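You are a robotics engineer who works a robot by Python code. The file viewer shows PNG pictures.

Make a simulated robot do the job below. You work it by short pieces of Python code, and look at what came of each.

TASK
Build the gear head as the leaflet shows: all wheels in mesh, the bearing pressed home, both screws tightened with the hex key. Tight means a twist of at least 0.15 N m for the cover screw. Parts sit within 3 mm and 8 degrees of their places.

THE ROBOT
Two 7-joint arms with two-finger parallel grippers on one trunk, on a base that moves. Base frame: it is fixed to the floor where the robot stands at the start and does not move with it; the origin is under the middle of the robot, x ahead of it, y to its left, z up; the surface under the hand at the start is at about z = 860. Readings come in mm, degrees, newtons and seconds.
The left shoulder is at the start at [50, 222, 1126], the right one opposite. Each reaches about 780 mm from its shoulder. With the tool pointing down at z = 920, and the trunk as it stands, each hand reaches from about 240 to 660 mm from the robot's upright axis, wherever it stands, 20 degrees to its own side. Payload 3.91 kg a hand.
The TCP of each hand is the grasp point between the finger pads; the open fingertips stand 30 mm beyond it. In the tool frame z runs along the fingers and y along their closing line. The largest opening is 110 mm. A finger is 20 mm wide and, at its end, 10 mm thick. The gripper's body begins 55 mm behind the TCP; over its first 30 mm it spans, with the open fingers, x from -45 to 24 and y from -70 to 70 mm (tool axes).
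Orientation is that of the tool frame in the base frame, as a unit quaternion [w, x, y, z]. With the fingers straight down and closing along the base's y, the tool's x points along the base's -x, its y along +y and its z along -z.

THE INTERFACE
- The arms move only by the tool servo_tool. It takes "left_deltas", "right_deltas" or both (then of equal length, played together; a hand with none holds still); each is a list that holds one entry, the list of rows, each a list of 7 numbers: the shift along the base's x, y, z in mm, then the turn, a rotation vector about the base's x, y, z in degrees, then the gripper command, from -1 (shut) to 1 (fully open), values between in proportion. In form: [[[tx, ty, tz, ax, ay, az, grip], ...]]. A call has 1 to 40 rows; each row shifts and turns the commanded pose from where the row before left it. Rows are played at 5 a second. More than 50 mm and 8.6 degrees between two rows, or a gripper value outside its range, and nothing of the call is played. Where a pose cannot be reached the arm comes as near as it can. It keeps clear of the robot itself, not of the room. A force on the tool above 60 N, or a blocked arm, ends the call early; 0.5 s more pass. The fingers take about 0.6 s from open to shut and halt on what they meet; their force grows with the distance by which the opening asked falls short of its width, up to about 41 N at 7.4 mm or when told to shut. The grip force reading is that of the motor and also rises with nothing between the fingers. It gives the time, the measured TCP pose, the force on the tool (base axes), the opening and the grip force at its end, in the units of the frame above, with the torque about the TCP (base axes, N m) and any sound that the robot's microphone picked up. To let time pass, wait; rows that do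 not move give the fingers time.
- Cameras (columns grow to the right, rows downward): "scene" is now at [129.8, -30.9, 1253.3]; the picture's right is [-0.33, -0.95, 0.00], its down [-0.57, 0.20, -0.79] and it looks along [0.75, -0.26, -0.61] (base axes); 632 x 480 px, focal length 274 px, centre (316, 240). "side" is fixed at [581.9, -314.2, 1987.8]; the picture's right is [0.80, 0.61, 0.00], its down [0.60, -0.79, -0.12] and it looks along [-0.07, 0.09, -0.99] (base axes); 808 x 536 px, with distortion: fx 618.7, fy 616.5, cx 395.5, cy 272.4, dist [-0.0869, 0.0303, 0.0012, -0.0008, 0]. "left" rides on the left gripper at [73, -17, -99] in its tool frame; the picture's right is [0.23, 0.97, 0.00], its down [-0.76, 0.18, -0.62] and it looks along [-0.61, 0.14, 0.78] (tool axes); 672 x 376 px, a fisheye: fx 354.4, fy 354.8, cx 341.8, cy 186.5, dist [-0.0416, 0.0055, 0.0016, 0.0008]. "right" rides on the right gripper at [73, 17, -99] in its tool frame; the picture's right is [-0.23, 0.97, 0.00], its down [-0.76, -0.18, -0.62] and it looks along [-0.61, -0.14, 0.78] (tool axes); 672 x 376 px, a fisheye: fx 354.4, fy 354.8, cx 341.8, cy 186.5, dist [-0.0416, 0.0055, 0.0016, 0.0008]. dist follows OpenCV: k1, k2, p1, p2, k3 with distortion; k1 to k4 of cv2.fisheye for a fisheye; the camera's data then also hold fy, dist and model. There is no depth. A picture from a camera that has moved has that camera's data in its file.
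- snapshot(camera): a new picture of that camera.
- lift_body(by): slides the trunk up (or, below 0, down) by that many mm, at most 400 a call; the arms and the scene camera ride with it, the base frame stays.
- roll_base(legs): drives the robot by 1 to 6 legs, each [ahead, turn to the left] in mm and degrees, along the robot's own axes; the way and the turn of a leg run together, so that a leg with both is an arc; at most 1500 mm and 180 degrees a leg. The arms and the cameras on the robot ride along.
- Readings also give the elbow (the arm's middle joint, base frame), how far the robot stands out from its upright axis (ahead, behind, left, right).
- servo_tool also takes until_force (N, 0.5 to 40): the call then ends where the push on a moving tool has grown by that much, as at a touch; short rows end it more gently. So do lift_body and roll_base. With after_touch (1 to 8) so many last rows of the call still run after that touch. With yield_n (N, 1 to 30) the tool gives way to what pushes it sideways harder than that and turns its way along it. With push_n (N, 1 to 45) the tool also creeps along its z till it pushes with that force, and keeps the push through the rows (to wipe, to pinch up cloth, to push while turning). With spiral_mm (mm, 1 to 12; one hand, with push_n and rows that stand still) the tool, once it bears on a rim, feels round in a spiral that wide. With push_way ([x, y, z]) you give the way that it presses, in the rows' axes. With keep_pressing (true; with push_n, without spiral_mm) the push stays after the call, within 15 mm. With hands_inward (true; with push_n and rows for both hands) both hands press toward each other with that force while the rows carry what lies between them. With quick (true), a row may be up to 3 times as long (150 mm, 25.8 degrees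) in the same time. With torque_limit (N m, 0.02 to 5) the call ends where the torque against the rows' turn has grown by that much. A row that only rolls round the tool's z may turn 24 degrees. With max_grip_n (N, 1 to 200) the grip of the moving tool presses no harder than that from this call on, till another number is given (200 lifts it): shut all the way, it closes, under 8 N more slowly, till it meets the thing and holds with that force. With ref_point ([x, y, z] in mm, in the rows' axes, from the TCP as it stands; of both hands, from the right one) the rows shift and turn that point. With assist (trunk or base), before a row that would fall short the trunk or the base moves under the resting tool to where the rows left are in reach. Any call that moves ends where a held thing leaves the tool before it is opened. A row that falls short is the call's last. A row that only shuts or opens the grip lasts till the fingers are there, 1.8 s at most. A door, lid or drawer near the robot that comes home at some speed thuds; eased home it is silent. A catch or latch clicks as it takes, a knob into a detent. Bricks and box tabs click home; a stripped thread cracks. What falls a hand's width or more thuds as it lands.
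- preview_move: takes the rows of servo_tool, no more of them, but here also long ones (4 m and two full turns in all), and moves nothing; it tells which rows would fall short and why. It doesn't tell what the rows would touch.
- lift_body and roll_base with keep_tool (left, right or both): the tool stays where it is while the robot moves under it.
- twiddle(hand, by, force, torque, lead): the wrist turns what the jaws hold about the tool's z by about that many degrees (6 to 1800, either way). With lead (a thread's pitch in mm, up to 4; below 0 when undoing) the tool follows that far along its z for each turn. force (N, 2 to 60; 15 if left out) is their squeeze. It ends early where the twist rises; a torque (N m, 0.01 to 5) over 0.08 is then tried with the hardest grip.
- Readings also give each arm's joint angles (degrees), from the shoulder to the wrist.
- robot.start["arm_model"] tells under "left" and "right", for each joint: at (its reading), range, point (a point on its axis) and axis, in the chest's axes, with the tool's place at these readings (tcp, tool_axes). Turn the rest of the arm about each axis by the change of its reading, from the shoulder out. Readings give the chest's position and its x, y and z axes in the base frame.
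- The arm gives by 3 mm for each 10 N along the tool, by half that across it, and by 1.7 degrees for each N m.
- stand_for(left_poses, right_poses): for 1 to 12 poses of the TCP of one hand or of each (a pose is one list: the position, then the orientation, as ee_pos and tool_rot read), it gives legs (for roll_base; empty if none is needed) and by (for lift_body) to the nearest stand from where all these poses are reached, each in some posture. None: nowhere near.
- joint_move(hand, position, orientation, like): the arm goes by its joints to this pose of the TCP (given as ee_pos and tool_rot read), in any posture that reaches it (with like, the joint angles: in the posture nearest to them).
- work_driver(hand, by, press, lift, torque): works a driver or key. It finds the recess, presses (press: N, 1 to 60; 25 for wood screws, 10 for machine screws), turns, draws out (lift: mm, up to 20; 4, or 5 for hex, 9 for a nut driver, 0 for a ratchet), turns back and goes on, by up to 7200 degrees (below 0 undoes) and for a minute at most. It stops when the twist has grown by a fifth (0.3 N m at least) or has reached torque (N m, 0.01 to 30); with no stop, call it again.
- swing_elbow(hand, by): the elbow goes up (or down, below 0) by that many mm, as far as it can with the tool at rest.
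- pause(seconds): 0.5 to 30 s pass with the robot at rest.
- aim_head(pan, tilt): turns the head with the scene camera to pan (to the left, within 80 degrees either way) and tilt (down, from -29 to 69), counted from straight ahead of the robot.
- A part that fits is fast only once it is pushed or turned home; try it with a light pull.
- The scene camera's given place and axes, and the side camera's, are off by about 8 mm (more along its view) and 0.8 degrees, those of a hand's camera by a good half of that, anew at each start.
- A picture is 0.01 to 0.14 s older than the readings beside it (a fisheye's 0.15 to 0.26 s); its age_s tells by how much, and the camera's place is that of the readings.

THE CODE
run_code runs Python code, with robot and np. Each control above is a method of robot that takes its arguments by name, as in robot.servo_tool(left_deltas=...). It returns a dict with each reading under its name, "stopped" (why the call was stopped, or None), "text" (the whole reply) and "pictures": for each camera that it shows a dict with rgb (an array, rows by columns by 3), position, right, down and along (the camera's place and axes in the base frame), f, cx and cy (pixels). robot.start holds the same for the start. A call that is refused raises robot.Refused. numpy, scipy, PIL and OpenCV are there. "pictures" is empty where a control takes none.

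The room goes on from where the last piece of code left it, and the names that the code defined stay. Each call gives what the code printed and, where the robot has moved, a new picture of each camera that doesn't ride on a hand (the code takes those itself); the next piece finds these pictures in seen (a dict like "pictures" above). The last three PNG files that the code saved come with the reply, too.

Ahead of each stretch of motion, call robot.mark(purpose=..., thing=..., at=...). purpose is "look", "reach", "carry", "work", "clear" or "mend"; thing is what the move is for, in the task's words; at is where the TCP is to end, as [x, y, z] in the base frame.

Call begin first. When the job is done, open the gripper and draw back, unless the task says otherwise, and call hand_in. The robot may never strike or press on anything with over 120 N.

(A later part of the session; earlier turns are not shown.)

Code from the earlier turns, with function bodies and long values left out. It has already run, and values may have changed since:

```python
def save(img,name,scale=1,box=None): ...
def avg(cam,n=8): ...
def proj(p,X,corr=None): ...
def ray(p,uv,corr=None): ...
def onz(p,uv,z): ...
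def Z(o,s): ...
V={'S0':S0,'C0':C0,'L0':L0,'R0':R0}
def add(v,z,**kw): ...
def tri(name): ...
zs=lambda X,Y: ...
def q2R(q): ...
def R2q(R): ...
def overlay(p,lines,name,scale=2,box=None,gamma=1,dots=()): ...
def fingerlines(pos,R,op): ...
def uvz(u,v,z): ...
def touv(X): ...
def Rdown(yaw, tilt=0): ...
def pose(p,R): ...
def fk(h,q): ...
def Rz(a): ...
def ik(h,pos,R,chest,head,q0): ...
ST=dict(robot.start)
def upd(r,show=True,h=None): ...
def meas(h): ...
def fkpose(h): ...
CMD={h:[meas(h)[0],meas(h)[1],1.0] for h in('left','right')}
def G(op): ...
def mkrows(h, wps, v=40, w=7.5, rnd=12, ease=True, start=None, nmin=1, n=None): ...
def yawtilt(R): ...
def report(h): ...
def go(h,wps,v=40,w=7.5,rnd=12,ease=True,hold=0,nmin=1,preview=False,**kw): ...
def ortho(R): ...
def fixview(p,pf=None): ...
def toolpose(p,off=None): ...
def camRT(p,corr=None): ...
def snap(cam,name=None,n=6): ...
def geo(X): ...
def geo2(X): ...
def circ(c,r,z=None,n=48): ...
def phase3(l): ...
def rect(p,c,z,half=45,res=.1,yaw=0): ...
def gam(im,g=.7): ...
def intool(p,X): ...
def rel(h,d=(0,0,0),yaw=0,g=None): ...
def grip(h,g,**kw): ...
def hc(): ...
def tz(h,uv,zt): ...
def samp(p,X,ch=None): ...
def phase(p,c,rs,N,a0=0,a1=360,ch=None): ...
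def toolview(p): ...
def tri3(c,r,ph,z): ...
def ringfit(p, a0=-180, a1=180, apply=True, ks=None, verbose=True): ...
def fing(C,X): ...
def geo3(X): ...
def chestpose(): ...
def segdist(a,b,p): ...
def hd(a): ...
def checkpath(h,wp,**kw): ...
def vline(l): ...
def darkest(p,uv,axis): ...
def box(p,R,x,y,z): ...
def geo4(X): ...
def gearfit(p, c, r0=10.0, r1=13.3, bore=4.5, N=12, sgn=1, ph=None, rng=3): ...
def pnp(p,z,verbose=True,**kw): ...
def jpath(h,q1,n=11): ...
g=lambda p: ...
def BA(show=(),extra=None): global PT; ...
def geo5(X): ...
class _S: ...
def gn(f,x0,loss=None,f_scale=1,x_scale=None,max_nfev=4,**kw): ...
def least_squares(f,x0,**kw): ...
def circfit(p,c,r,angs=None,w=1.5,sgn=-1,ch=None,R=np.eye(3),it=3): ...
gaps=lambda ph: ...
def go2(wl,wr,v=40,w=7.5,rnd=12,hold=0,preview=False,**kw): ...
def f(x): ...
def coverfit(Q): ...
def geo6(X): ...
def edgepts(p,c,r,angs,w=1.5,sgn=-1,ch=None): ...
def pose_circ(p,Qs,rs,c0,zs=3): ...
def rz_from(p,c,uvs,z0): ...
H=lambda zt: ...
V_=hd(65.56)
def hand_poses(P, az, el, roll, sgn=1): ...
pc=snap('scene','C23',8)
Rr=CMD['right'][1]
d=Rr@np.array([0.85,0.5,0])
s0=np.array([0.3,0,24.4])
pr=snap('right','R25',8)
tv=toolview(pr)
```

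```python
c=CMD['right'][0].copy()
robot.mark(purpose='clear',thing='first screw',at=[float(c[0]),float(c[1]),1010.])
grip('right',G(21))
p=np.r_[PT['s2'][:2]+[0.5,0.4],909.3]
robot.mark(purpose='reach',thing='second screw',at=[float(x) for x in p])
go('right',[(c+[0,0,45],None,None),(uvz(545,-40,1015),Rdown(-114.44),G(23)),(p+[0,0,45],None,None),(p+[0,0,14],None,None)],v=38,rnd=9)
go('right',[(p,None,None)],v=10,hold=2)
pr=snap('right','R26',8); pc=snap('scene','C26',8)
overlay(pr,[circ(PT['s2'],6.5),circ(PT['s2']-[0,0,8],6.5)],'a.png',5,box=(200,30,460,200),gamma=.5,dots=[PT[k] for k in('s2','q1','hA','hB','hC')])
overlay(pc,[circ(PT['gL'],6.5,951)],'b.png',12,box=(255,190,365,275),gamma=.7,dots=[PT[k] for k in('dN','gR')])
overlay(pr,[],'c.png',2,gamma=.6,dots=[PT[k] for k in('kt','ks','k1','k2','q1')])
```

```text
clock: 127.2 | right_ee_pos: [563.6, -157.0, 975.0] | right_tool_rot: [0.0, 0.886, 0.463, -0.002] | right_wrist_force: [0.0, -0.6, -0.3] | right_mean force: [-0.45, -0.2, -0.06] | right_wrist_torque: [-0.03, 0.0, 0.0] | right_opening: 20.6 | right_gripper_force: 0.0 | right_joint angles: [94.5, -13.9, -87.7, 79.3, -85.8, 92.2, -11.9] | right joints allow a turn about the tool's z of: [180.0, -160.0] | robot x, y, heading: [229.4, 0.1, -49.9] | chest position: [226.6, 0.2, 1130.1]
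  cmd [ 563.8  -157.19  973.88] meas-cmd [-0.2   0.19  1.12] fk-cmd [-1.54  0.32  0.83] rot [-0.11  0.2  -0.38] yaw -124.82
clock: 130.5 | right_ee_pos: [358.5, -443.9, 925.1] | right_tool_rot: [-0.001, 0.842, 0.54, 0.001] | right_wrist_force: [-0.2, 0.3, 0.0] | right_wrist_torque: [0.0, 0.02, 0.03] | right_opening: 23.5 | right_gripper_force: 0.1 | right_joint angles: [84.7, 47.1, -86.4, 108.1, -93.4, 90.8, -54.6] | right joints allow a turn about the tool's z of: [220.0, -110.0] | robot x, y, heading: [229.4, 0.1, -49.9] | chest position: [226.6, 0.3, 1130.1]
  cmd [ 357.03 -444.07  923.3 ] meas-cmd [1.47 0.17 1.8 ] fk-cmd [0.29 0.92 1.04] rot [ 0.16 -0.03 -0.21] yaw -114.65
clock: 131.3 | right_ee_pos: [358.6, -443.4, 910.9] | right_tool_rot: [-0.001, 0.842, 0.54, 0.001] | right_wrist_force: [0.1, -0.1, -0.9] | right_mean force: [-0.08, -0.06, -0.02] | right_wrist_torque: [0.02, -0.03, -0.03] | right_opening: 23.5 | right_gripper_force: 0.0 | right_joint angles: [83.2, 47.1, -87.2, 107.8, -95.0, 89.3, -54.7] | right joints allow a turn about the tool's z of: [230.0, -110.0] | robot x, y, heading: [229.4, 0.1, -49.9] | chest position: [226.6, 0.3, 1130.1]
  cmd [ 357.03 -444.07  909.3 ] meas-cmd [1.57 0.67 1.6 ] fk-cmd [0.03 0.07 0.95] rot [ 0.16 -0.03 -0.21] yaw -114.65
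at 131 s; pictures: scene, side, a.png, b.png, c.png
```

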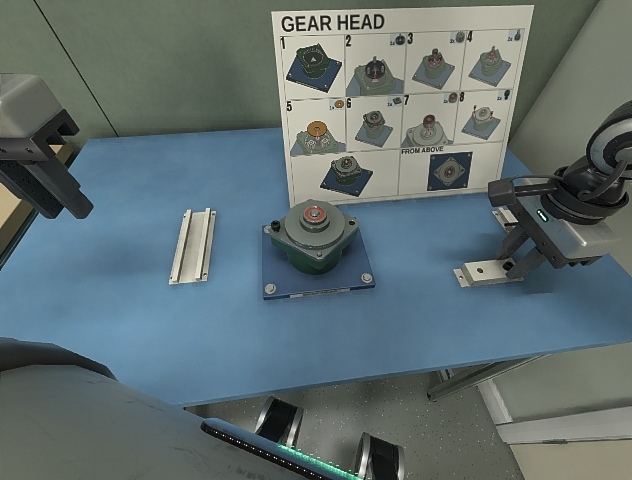

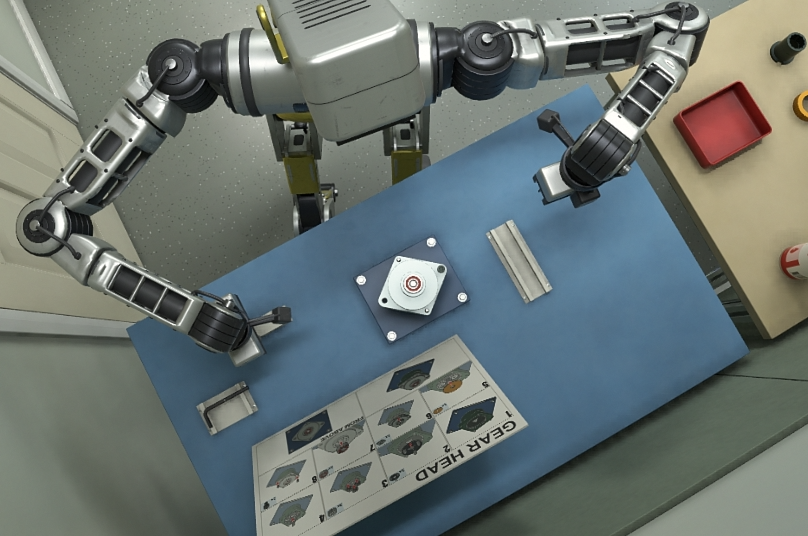

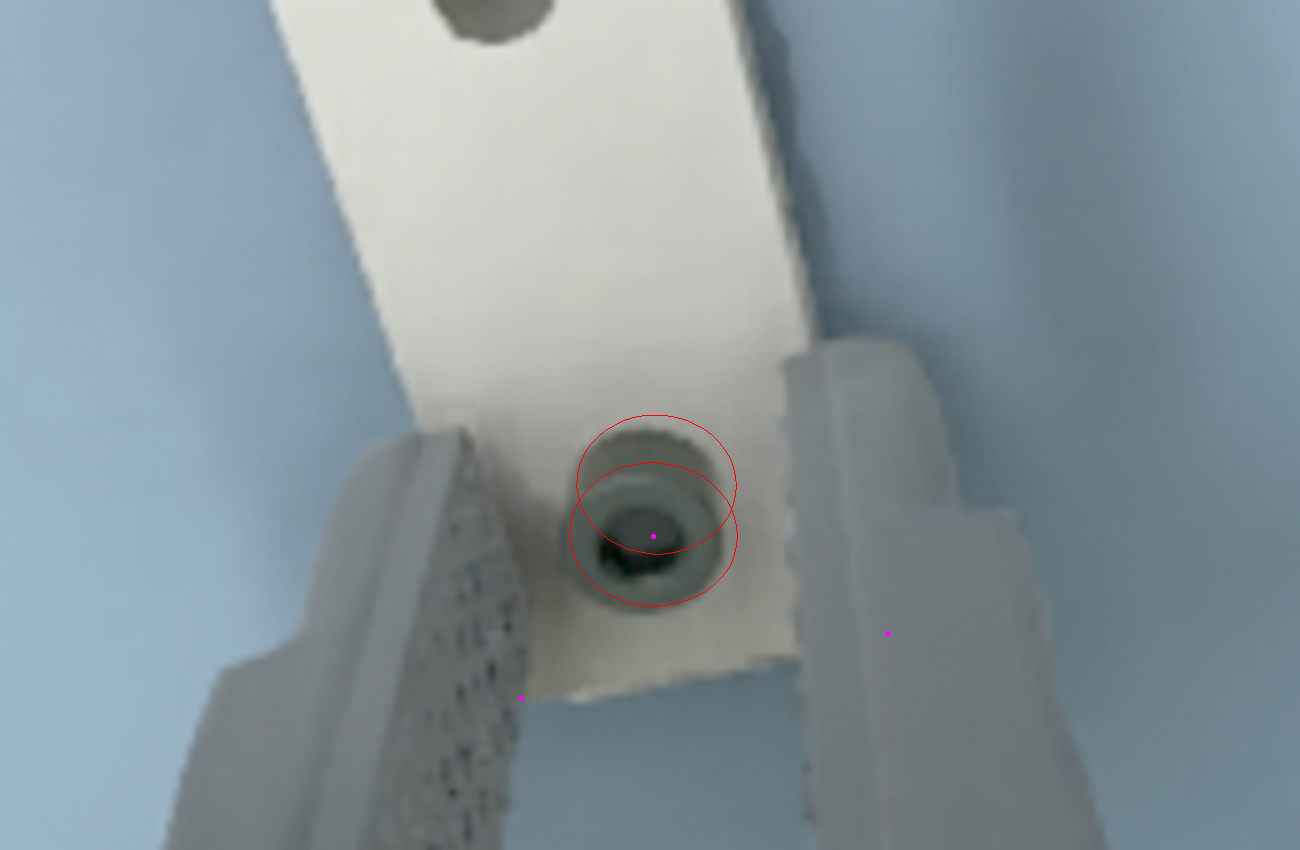

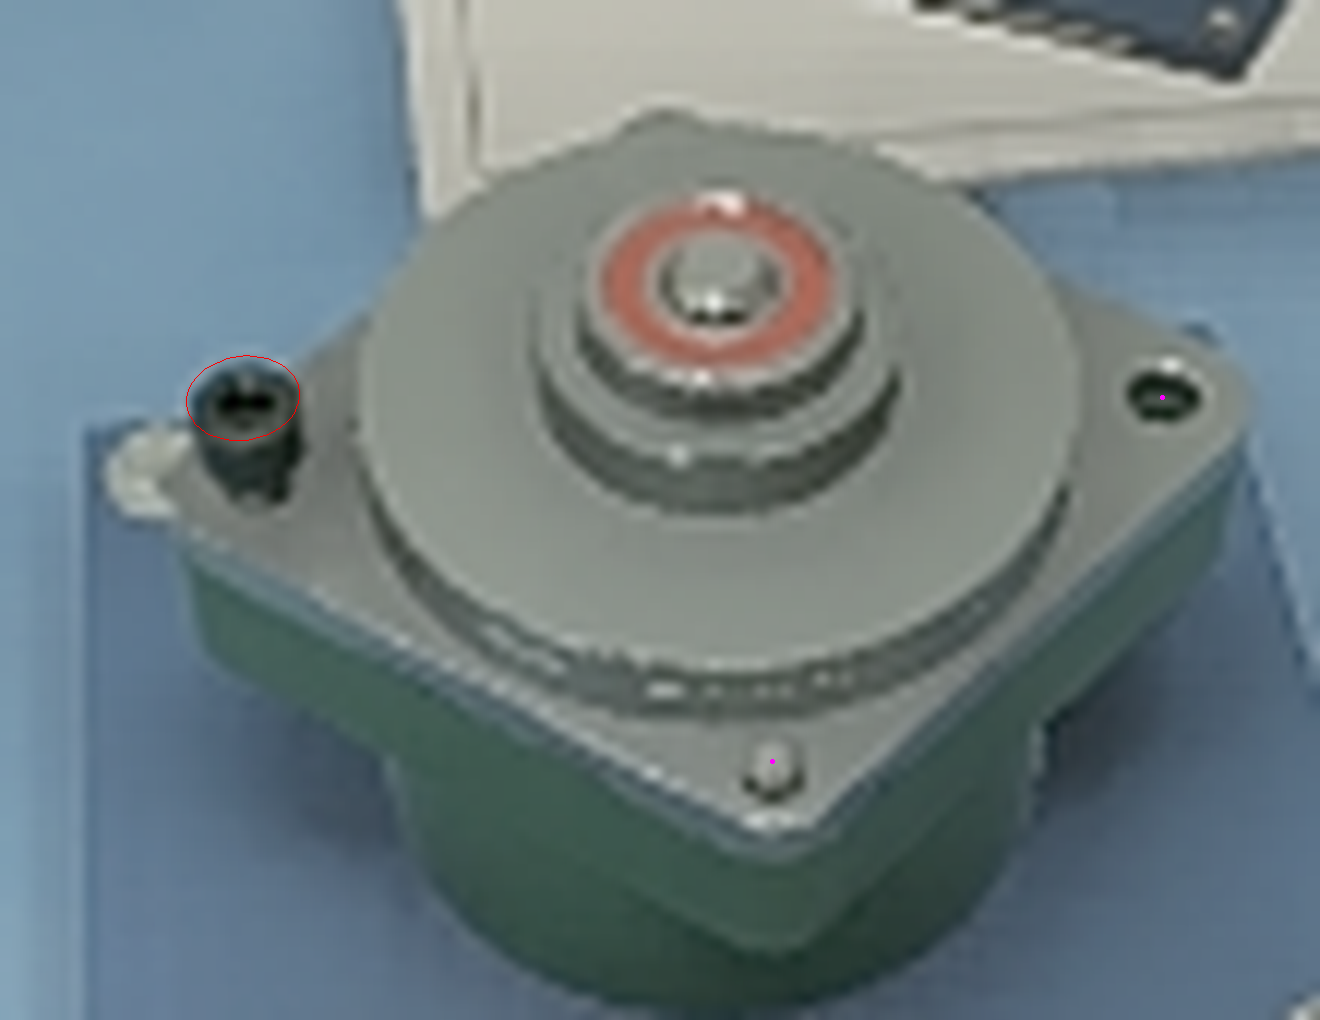

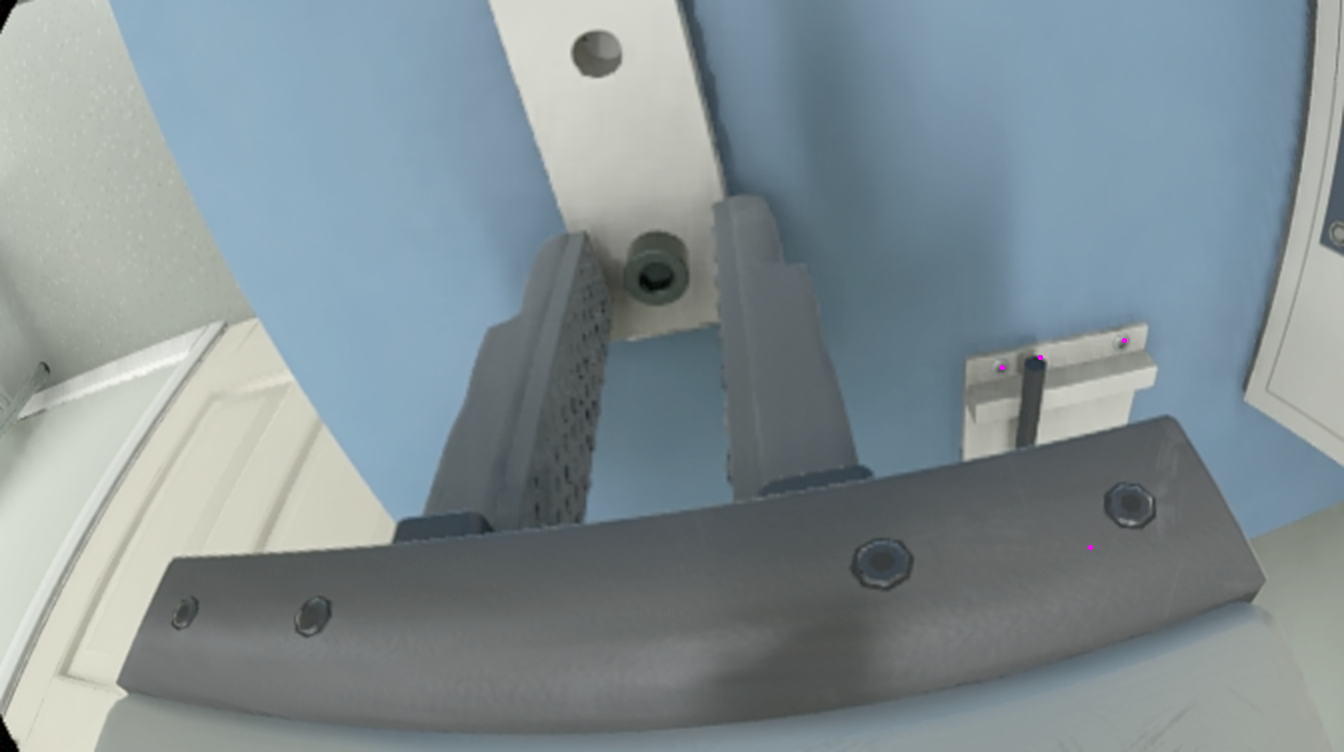

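```python
for zt in(24,25): print(tz('right',np.array(Z((200,30),5)(642,542)),zt))
print(intool(pr,PT['s2']))
overlay(pr,[],'a.png',11,box=(475,150,590,240),gamma=.6,dots=[PT[k] for k in('kt','ks','k1','k2')])
ps=snap('side','S26',10)
overlay(ps,[],'b.png',15,box=(188,372,268,442),gamma=.8,dots=[PT[k] for k in('kt','ks','k1','k2')])
```

```text
[-1.13 -0.9  24.  ]
[-1.7  -1.08 25.  ]
[-1.27 -0.04 24.78]
at 131 s; pictures: a.png, b.png
```

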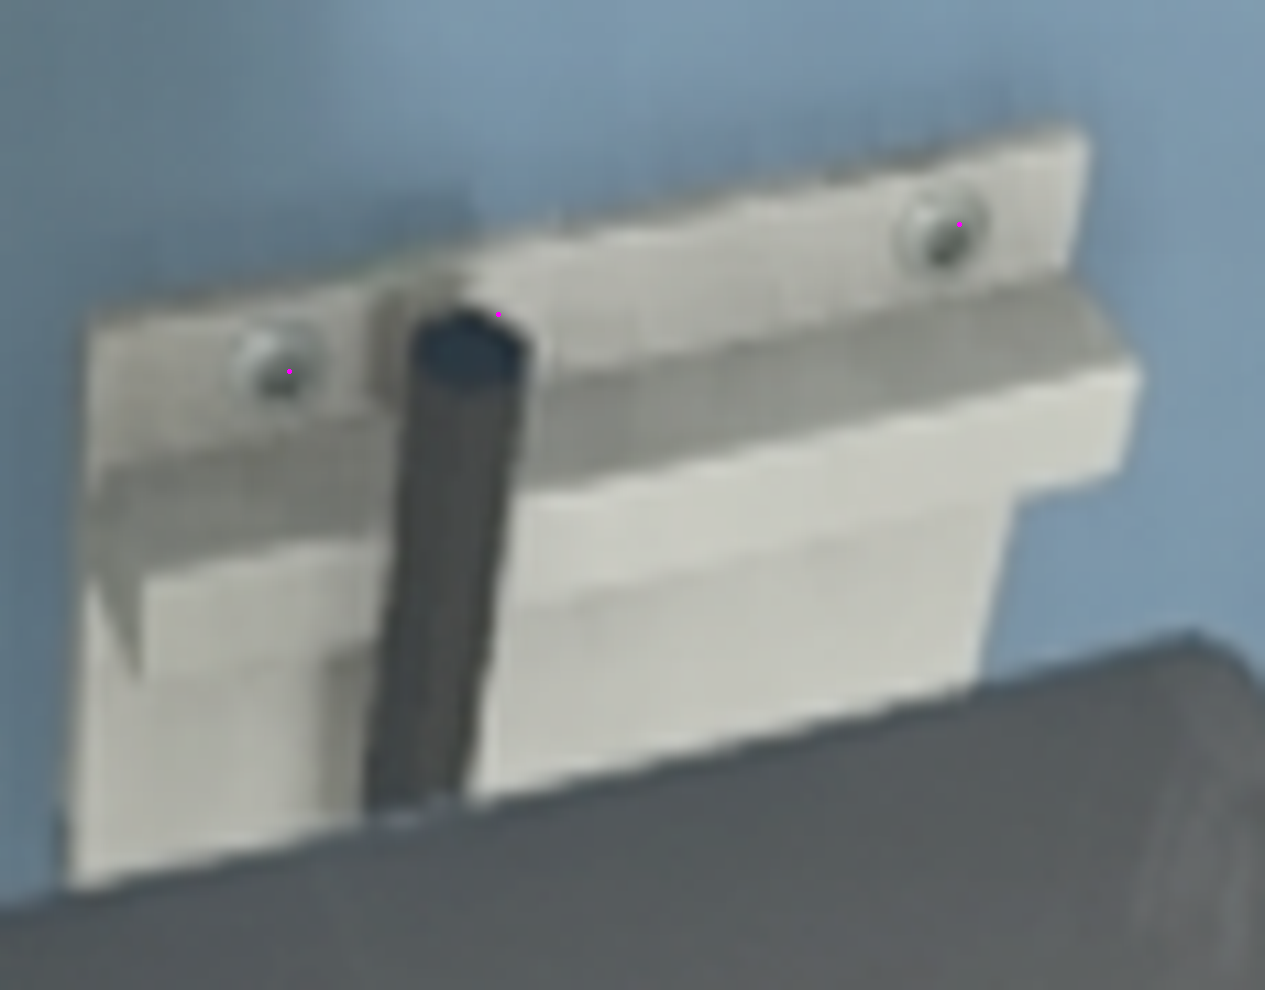

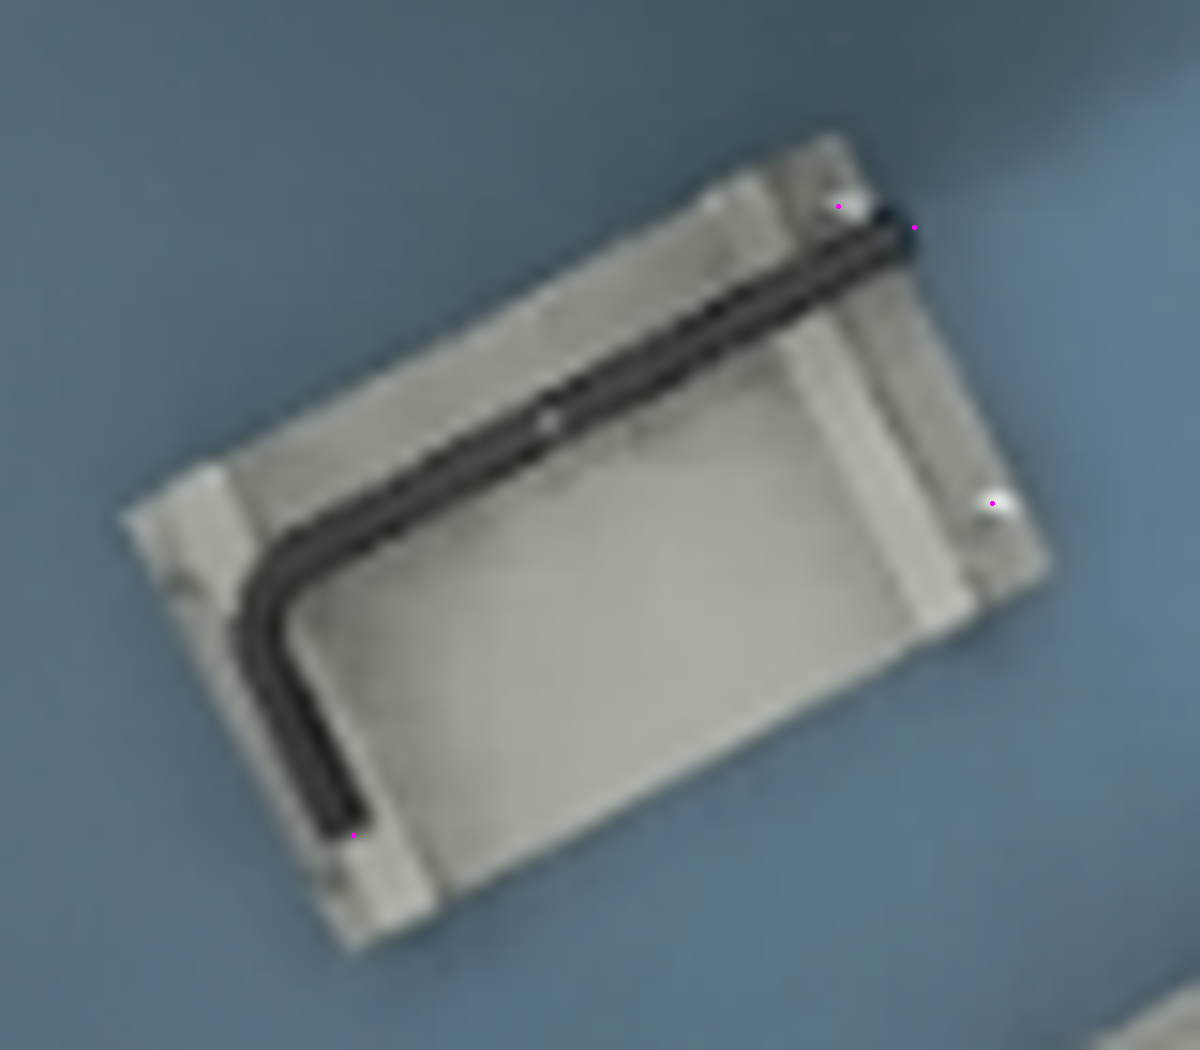

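```python
Rr=CMD['right'][1]
go('right',[rel('right',Rr@np.array([-1.5,-1.0,0.2]),g=G(17))],hold=1)
grip('right',-1,max_grip_n=28)
pr=snap('right','R27',6)
p1=np.r_[PT['gR'][:2]+[0.3,0.2],987]
robot.mark(purpose='carry',thing='second screw',at=[float(p1[0]),float(p1[1]),975.])
c=CMD['right'][0].copy()
if 10<ST['right_opening']<13:
    go('right',[(c+[0,0,20],None,None)],v=10)
    go('right',[(uvz(520,-225,965),None,None),(p1+[0,0,22]-12*V_,Rdown(-106),None),(p1,None,None)],v=35,rnd=9,hold=2)
pr=snap('right','R28',8)
overlay(pr,[circ(PT['gR'],4.4)],'a.png',4,box=(180,0,480,240),gamma=.6,dots=[PT[k] for k in('gR','dN','dF','bFR','bBR','st2')])
tv=toolview(pr); s0=np.array([0,0,24.5])
overlay(tv,[circ(s0,6.5),circ(s0+[0,0,8],6.5),circ(s0+[0,0,20],4)],'b.png',13,box=(300,80,365,155),gamma=.45,dots=[s0,intool(pr,PT['gR'])])
```

```text
clock: 131.8 | right_ee_pos: [355.8, -444.7, 910.7] | right_tool_rot: [-0.001, 0.842, 0.54, 0.001] | right_wrist_force: [-0.7, 0.3, -0.2] | right_wrist_torque: [-0.01, -0.01, -0.04] | right_opening: 16.6 | right_gripper_force: 0.1 | right_joint angles: [83.2, 47.4, -87.1, 108.0, -95.0, 89.3, -55.0] | right joints allow a turn about the tool's z of: [230.0, -110.0] | robot x, y, heading: [229.4, 0.1, -49.9] | chest position: [226.5, 0.2, 1130.1]
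  cmd [ 355.5  -445.03  909.1 ] meas-cmd [0.3  0.33 1.6 ] fk-cmd [0.28 0.33 1.76] rot [ 0.16 -0.03 -0.21] yaw -114.65
clock: 132.5 | right_ee_pos: [355.8, -444.6, 910.6] | right_tool_rot: [-0.001, 0.842, 0.54, 0.001] | right_wrist_force: [-0.8, 0.0, -0.2] | right_mean force: [-0.23, -0.32, 0.11] | right_wrist_torque: [-0.01, -0.01, 0.04] | right_opening: 12.3 | right_gripper_force: 22.4 | right_joint angles: [83.1, 47.4, -87.1, 108.0, -95.0, 89.3, -55.0] | right joints allow a turn about the tool's z of: [230.0, -110.0] | robot x, y, heading: [229.4, 0.1, -49.9] | chest position: [226.6, 0.2, 1130.1]
  cmd [ 355.5  -445.03  909.1 ] meas-cmd [0.3  0.43 1.5 ] fk-cmd [0.11 0.63 1.09] rot [ 0.16 -0.03 -0.21] yaw -114.65
clock: 133.3 | right_ee_pos: [355.6, -445.7, 931.7] | right_tool_rot: [-0.001, 0.842, 0.54, 0.001] | right_wrist_force: [-0.3, -0.7, -0.6] | right_wrist_torque: [-0.01, -0.01, 0.02] | right_opening: 12.3 | right_gripper_force: 22.2 | right_joint angles: [85.2, 47.5, -85.7, 108.3, -92.8, 91.7, -54.8] | right joints allow a turn about the tool's z of: [220.0, -110.0] | robot x, y, heading: [229.4, 0.1, -49.9] | chest position: [226.6, 0.2, 1130.1]
  cmd [ 355.5  -445.03  929.1 ] meas-cmd [ 0.1  -0.67  2.6 ] fk-cmd [-0.08  0.39  2.2 ] rot [ 0.16 -0.03 -0.21] yaw -114.65
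clock: 135.8 | right_ee_pos: [519.8, -256.8, 988.8] | right_tool_rot: [0.002, 0.799, 0.602, 0.001] | right_wrist_force: [0.0, 0.2, -0.6] | right_mean force: [0.11, -0.27, 0.02] | right_wrist_torque: [0.04, -0.01, -0.03] | right_opening: 12.3 | right_gripper_force: 22.8 | right_joint angles: [93.0, 4.7, -84.2, 91.0, -87.1, 95.7, -37.4] | right joints allow a turn about the tool's z of: [210.0, -130.0] | robot x, y, heading: [229.4, 0.1, -49.9] | chest position: [226.6, 0.2, 1130.6]
  cmd [ 518.41 -257.73  987.  ] meas-cmd [1.39 0.93 1.8 ] fk-cmd [0.77 0.17 2.37] rot [-0.11 -0.23 -0.01] yaw -106.01
at 136 s; pictures: scene, side, a.png, b.png
```

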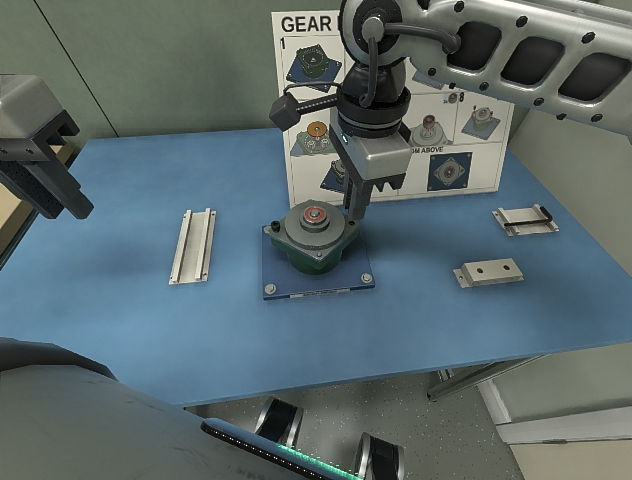

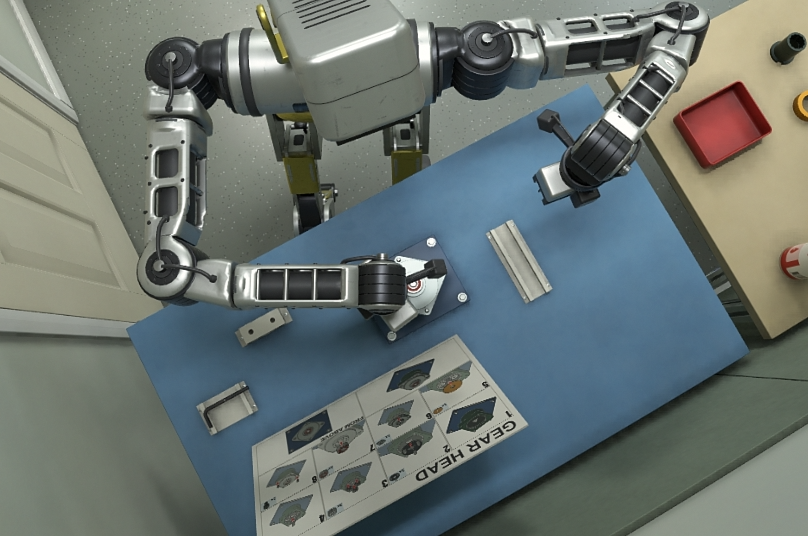

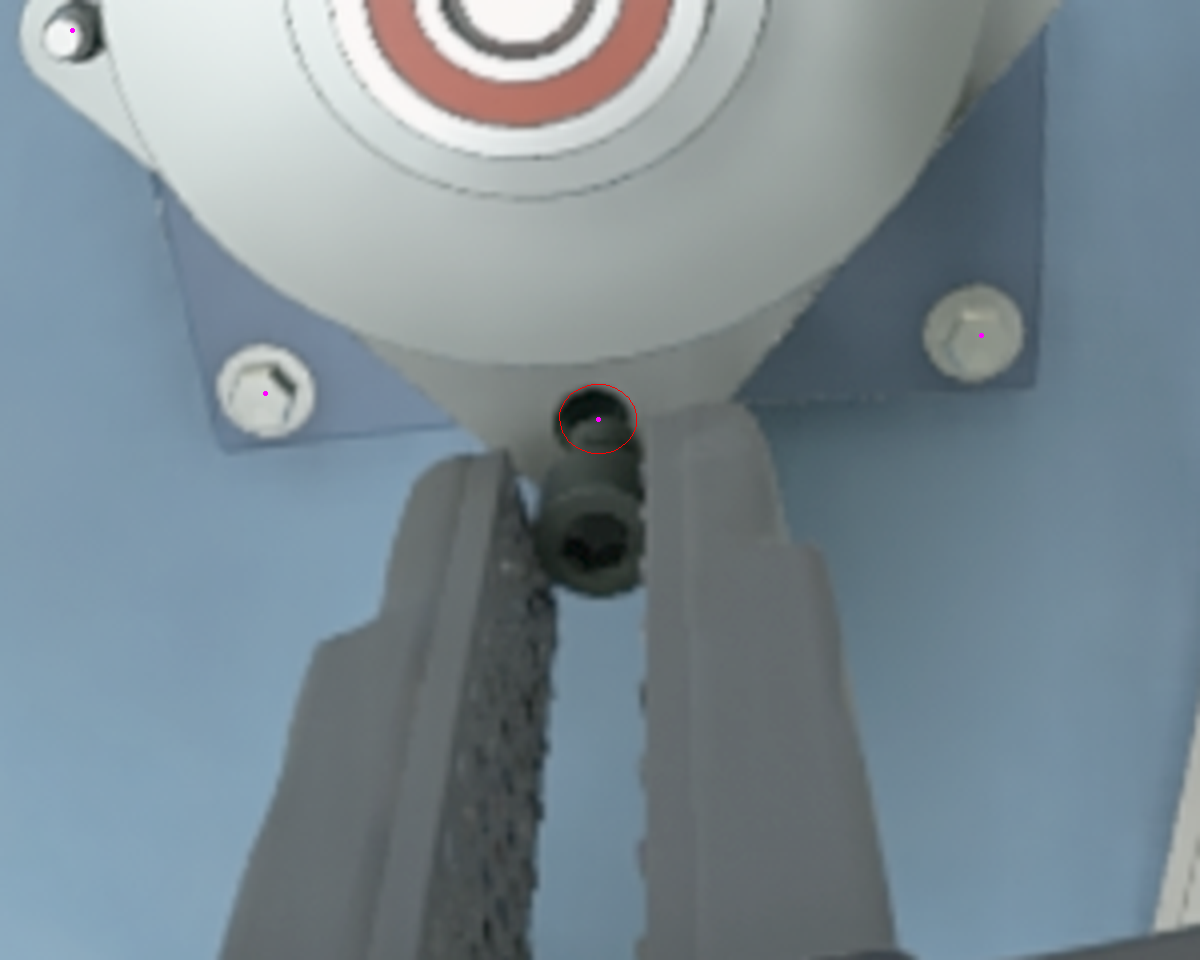

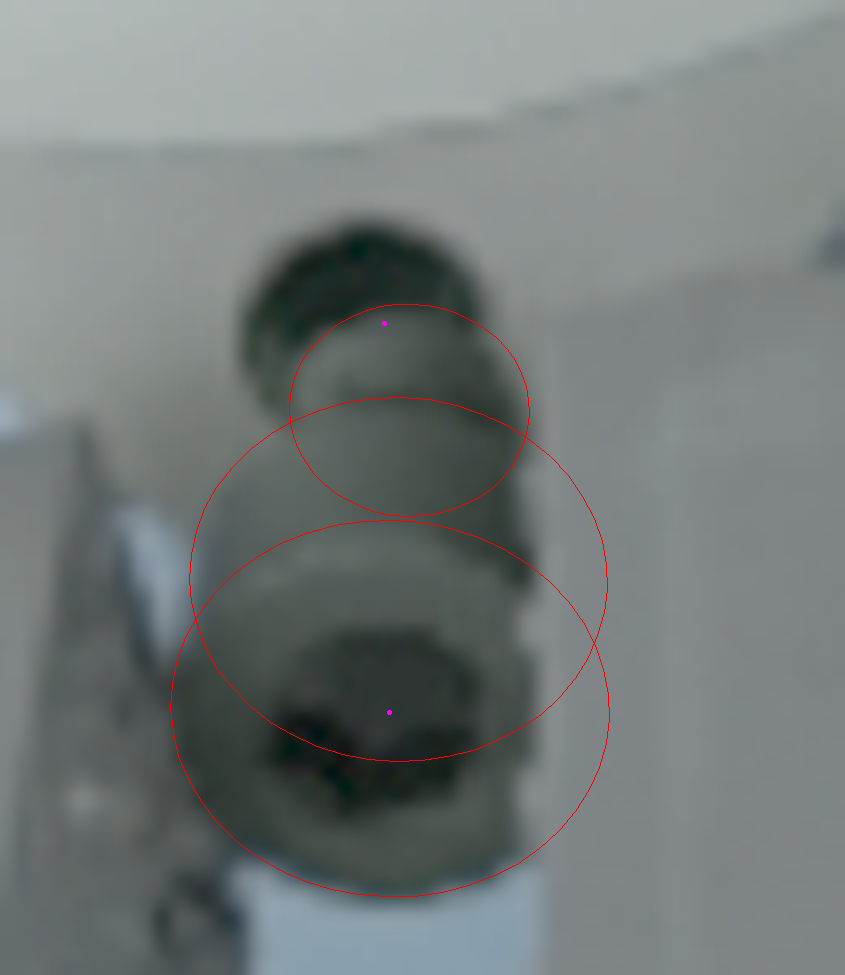

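```python
pnp(pr,Z((180,0),4),gR=(593,422,.25),bFR=(263,395,.5),bBR=(975,337,.5),dN=(63,36,.5))
g=intool(pr,PT['gR']); print('gR in tool',g)
Rr=CMD['right'][1]; d=Rr@np.array([g[0]+0.1,g[1]+0.1,0])
if np.abs(g[:2]).max()<2.5:
    go('right',[rel('right',d+[0,0,-6])],v=4,hold=1)
    pr=snap('right','R29',6); tv=toolview(pr)
    overlay(tv,[circ(s0,6.5),circ(s0+[0,0,8],6.5)],'c.png',13,box=(300,80,365,155),gamma=.45)
    r=go('right',[rel('right',(0,0,-10.5))],v=1.5,ease=False,until_force=3)
pr=snap('right','R30',8)
tv=toolview(pr)
overlay(pr,[circ(PT['gR'],4.4)],'a.png',4,box=(180,0,480,240),gamma=.6,dots=[PT[k] for k in('gR','dN','dF','bFR','bBR','st2')])
overlay(tv,[circ(s0,6.5),circ(s0+[0,0,8],6.5)],'b.png',13,box=(300,80,365,155),gamma=.45)
```

```text
off [ 0.73 -0.09 -0.19 -0.02 -0.01 -0.06] res [-0.77  0.31 -0.6   0.33  1.12 -0.26  1.32 -0.67] tool [ 519.95 -257.8   988.53]
gR in tool [-0.57 -2.   52.74]
clock: 136.5 | right_ee_pos: [517.6, -257.7, 981.8] | right_tool_rot: [0.002, 0.798, 0.603, 0.002] | right_wrist_force: [0.6, 1.0, -0.8] | right_wrist_torque: [-0.01, 0.0, -0.02] | right_opening: 12.3 | right_gripper_force: 22.0 | right_joint angles: [92.4, 5.1, -84.7, 91.8, -87.6, 95.1, -37.1] | right joints allow a turn about the tool's z of: [210.0, -130.0] | robot x, y, heading: [229.4, 0.1, -49.9] | chest position: [226.6, 0.2, 1130.6]
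  cmd [ 516.45 -257.66  981.  ] meas-cmd [ 1.15 -0.04  0.8 ] fk-cmd [0.65 0.41 2.12] rot [-0.05 -0.32  0.15] yaw -105.85
clock: 138.5 | right_ee_pos: [518.7, -258.7, 974.0] | right_tool_rot: [0.002, 0.798, 0.603, 0.002] | right_wrist_force: [-0.2, 0.8, 0.3] | right_wrist_torque: [-0.01, -0.04, 0.0] | right_opening: 12.3 | right_gripper_force: 22.1 | right_joint angles: [91.6, 5.2, -85.4, 92.1, -88.4, 94.4, -37.1] | right joints allow a turn about the tool's z of: [210.0, -130.0] | robot x, y, heading: [229.4, 0.1, -49.9] | chest position: [226.6, 0.3, 1130.6] | stopped in row 7 (right hand): the force on the tool changed by as much as was asked; the commanded pose now lies on the row's line, as far along as the tool got
  cmd [ 516.45 -257.66  970.5 ] meas-cmd [ 2.25 -1.04  3.5 ] fk-cmd [0.25 0.62 4.18] rot [-0.05 -0.32  0.15] yaw -105.85
STOPPED stopped in row 7 (right hand): the force on the tool changed by as much as was asked; the commanded pose now lies on the row's line, as far along as the tool got
at 139 s; pictures: scene, side, c.png, a.png, b.png
```

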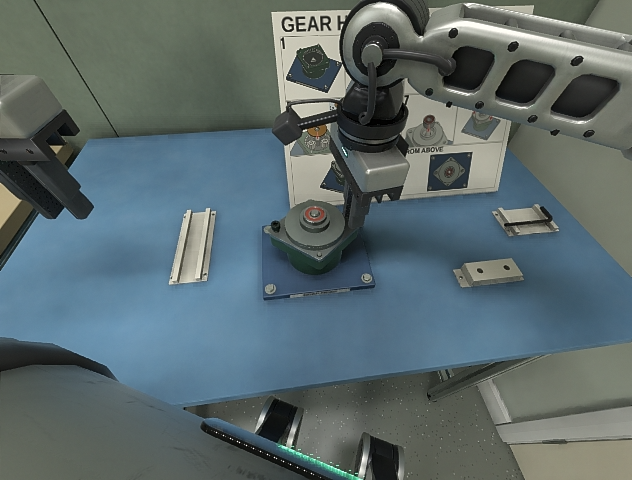

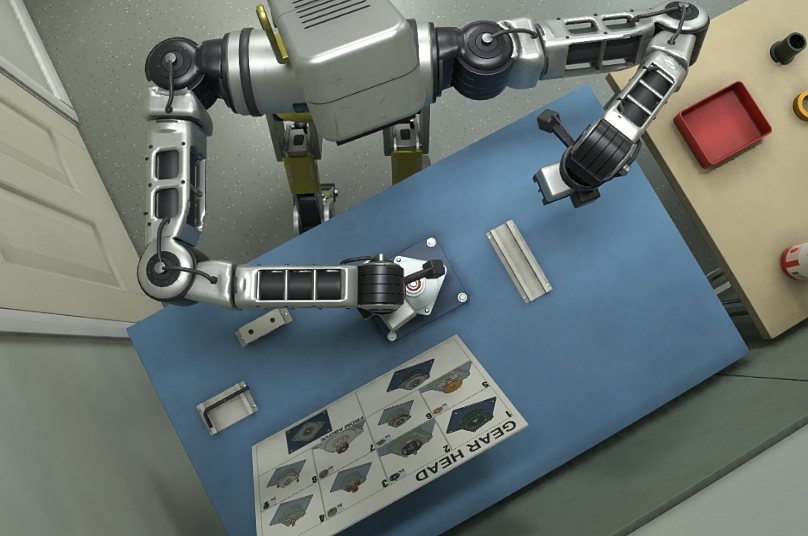

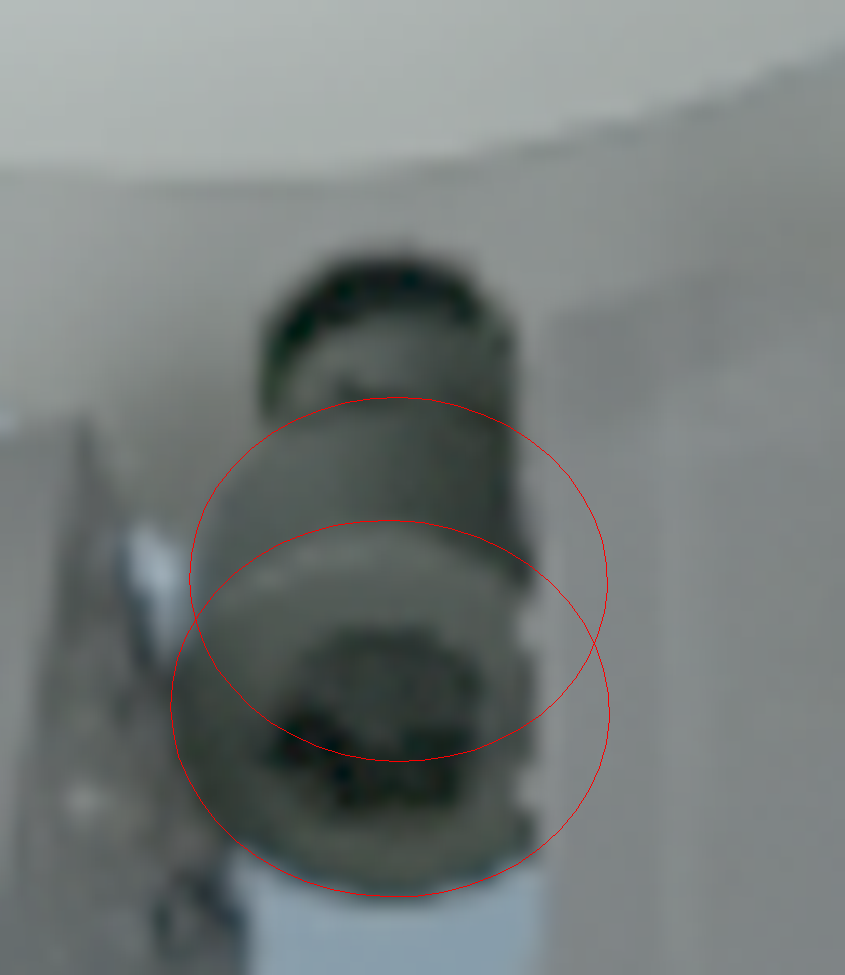

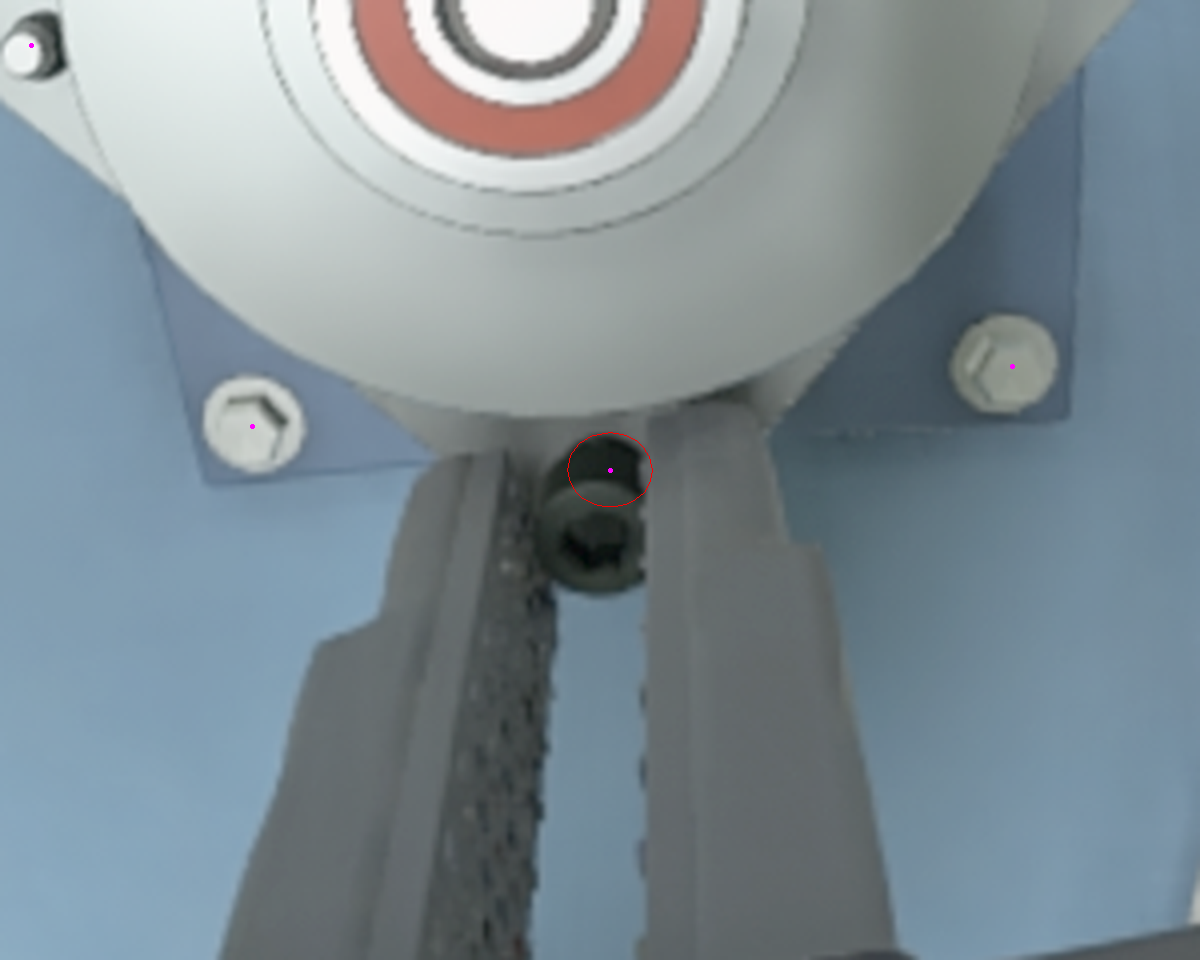

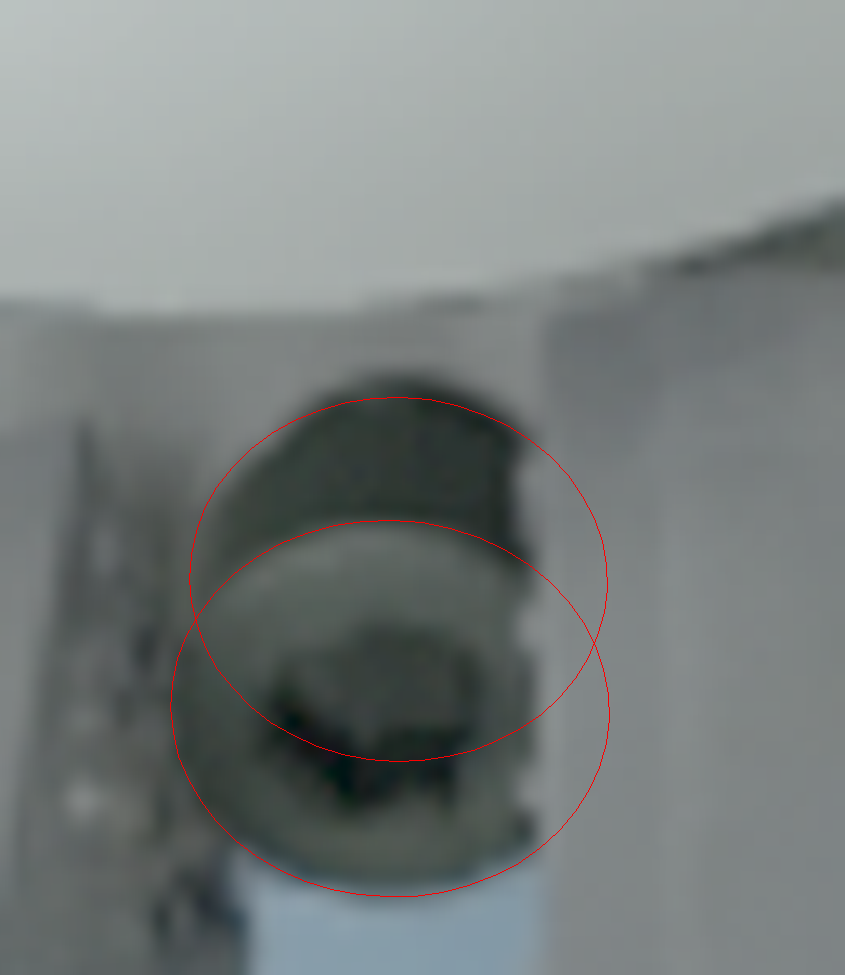

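```python
robot.mark(purpose='work',thing='second screw',at=[518.1,-257.9,974.])
r=go('right',[rel('right',(0,0,-1.8),yaw=-16)],nmin=3,ease=False,hold=2)
c=CMD['right'][0].copy()
robot.mark(purpose='clear',thing='second screw',at=[float(c[0]),float(c[1]),1000.])
grip('right',G(20))
pr=snap('right','R31',8)
overlay(pr,[circ(PT['gR'],6.5,950)],'a.png',4,box=(180,0,480,240),gamma=.6,dots=[PT[k] for k in('gR','dN','dF','bFR','bBR','st2')])
# key + rest landmarks
add('R26',Z((475,150),11),k1=(280,368,.5),k2=(942,232,.5),kT=(470,350,.3),r1=(143,580,.4),r2=(1141,360,.4),r3=(140,682,.5),r4=(1122,468,.5))
add('R26',Z((200,30),5),s2=(642,542,.3))
add('S26',Z((188,372),15),k1=(845,208,.5),k2=(995,505,.5),kT=(903,230,.5),kS=(347,832,.4),r1=(752,168,.5),r2=(975,602,.4),r4=(922,632,.4),r5=(215,462,.4),r6=(440,903,.4))
add('C23',Z((485,195),16),k1=(380,574,.5),k2=(184,313,.4),kT=(328,475,.4),kS=(908,200,.5),r1=(500,592,.5),r3=(552,586,.5),r2=(214,200,.5),r4=(272,193,.5),r5=(1132,526,.5),r6=(785,148,.5),r7=(1188,522,.5))
add('C23',Z((255,190),12),gL=(259,480,.3),gR=(1164,396,.3))
add('R20',Z((120,195),11),r1=(972,242,.4),r3=(882,254,.4),r5=(165,385,.4),r7=(103,395,.4),kS=(445,840,.7))
BA(['kT','kS','k1','k2','r1','r2','r3','r4','r5','r6','r7'],geo6)
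for k in ['kT','kS','k1','k2','r1','r2','r3','r4','r5','r6','r7']: print(k,touv(PT[k]))
zs=Z((188,372),15)
for xy in((903,230),(600,389),(330,535),(262,650),(347,832)): print(touv(onz(V['S26'],np.array(zs(*xy)),875.)))
```

```text
clock: 139.6 | right_ee_pos: [518.6, -258.6, 973.9] | right_tool_rot: [0.0, 0.875, 0.484, 0.002] | right_wrist_force: [1.3, -1.0, 4.1] | right_mean force: [2.14, -1.15, 3.74] | right_wrist_torque: [-0.06, -0.04, -0.04] | right_opening: 12.3 | right_gripper_force: 22.0 | right_joint angles: [91.7, 5.2, -85.6, 92.0, -88.3, 94.3, -21.0] | right joints allow a turn about the tool's z of: [190.0, -150.0] | robot x, y, heading: [229.4, 0.1, -49.9] | chest position: [227.7, 0.4, 1130.0]
  cmd [ 517.7  -257.87  972.54] meas-cmd [ 0.9  -0.73  1.36] fk-cmd [0.16 0.38 1.06] rot [ 0.11 -0.2  -0.1 ] yaw -122.1
clock: 140.6 | right_ee_pos: [518.5, -258.6, 973.8] | right_tool_rot: [0.002, 0.875, 0.484, 0.002] | right_wrist_force: [0.7, -0.6, 0.1] | right_mean force: [-0.13, -0.01, 0.17] | right_wrist_torque: [0.0, -0.03, 0.01] | right_opening: 20.4 | right_gripper_force: 0.1 | right_joint angles: [91.7, 5.2, -85.6, 92.0, -88.3, 94.3, -20.9] | right joints allow a turn about the tool's z of: [190.0, -150.0] | robot x, y, heading: [229.4, 0.1, -49.9] | chest position: [227.7, 0.3, 1129.9]
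  cmd [ 517.7  -257.87  972.54] meas-cmd [ 0.8  -0.73  1.26] fk-cmd [0.16 0.28 0.96] rot [-0.09 -0.31 -0.1 ] yaw -122.1
rms 0.46 max 2.14
side [ 1.75  2.27 -4.55  0.36  0.08  0.37] [2.31 3.13 1.07 0.16 0.12 0.06]
scene [-1.33  1.12 -3.18 -0.27  0.32 -0.42] [0.77 1.02 0.69 0.13 0.09 0.07]
left [ 1.14 -0.98  2.83 -0.51  0.18 -0.21] [0.26 0.28 0.33 0.1  0.08 0.06]
right [ 5.23  1.48  7.78 -0.37 -0.14 -0.1 ] [0.26 0.3  0.35 0.1  0.08 0.06]
S26 [-0.  0. -0.  0.  0. -0.]
C23 [-0.22  0.32  0.22 -0.01  0.02  0.  ]
  outlier R8 dN [ 0.18 -0.75]
kT [ 412.99 -526.44  873.83] [0.41 1.14 1.15]
kS [ 404.64 -622.51  875.06] [0.61 1.04 1.04]
k1 [ 404.16 -531.04  863.93] [0.42 0.71 0.84]
k2 [ 440.54 -547.66  863.53] [0.46 0.73 0.82]
r1 [ 393.52 -531.51  871.47] [0.4  0.82 0.83]
r2 [ 447.55 -556.17  871.22] [0.5  0.96 0.91]
r3 [ 390.71 -538.19  871.04] [0.44 1.12 1.03]
r4 [ 444.69 -562.77  871.63] [0.51 0.97 0.93]
r5 [ 363.1  -599.35  871.47] [0.52 1.05 0.95]
r6 [ 417.85 -623.56  870.79] [0.73 1.12 1.53]
r7 [ 359.08 -598.57  876.26] [ 1.63 11.22  7.58]
kT [ 593.79 -308.4   873.83]
kS [ 625.94 -399.31  875.06]
k1 [ 587.66 -316.24  863.93]
k2 [ 627.65 -316.32  863.53]
r1 [ 578.17 -321.07  871.47]
r2 [ 637.56 -321.17  871.22]
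r3 [ 578.38 -328.31  871.04]
r4 [ 637.69 -328.36  871.63]
r5 [ 578.54 -395.41  871.47]
r6 [ 638.4  -394.81  870.79]
r7 [ 574.56 -396.37  876.26]
[ 594.16 -308.08  875.  ]
[ 593.62 -348.86  875.  ]
[ 593.61 -385.46  875.  ]
[ 601.84 -398.89  875.  ]
[ 625.76 -399.6   875.  ]
at 141 s; pictures: scene, side, a.png
```

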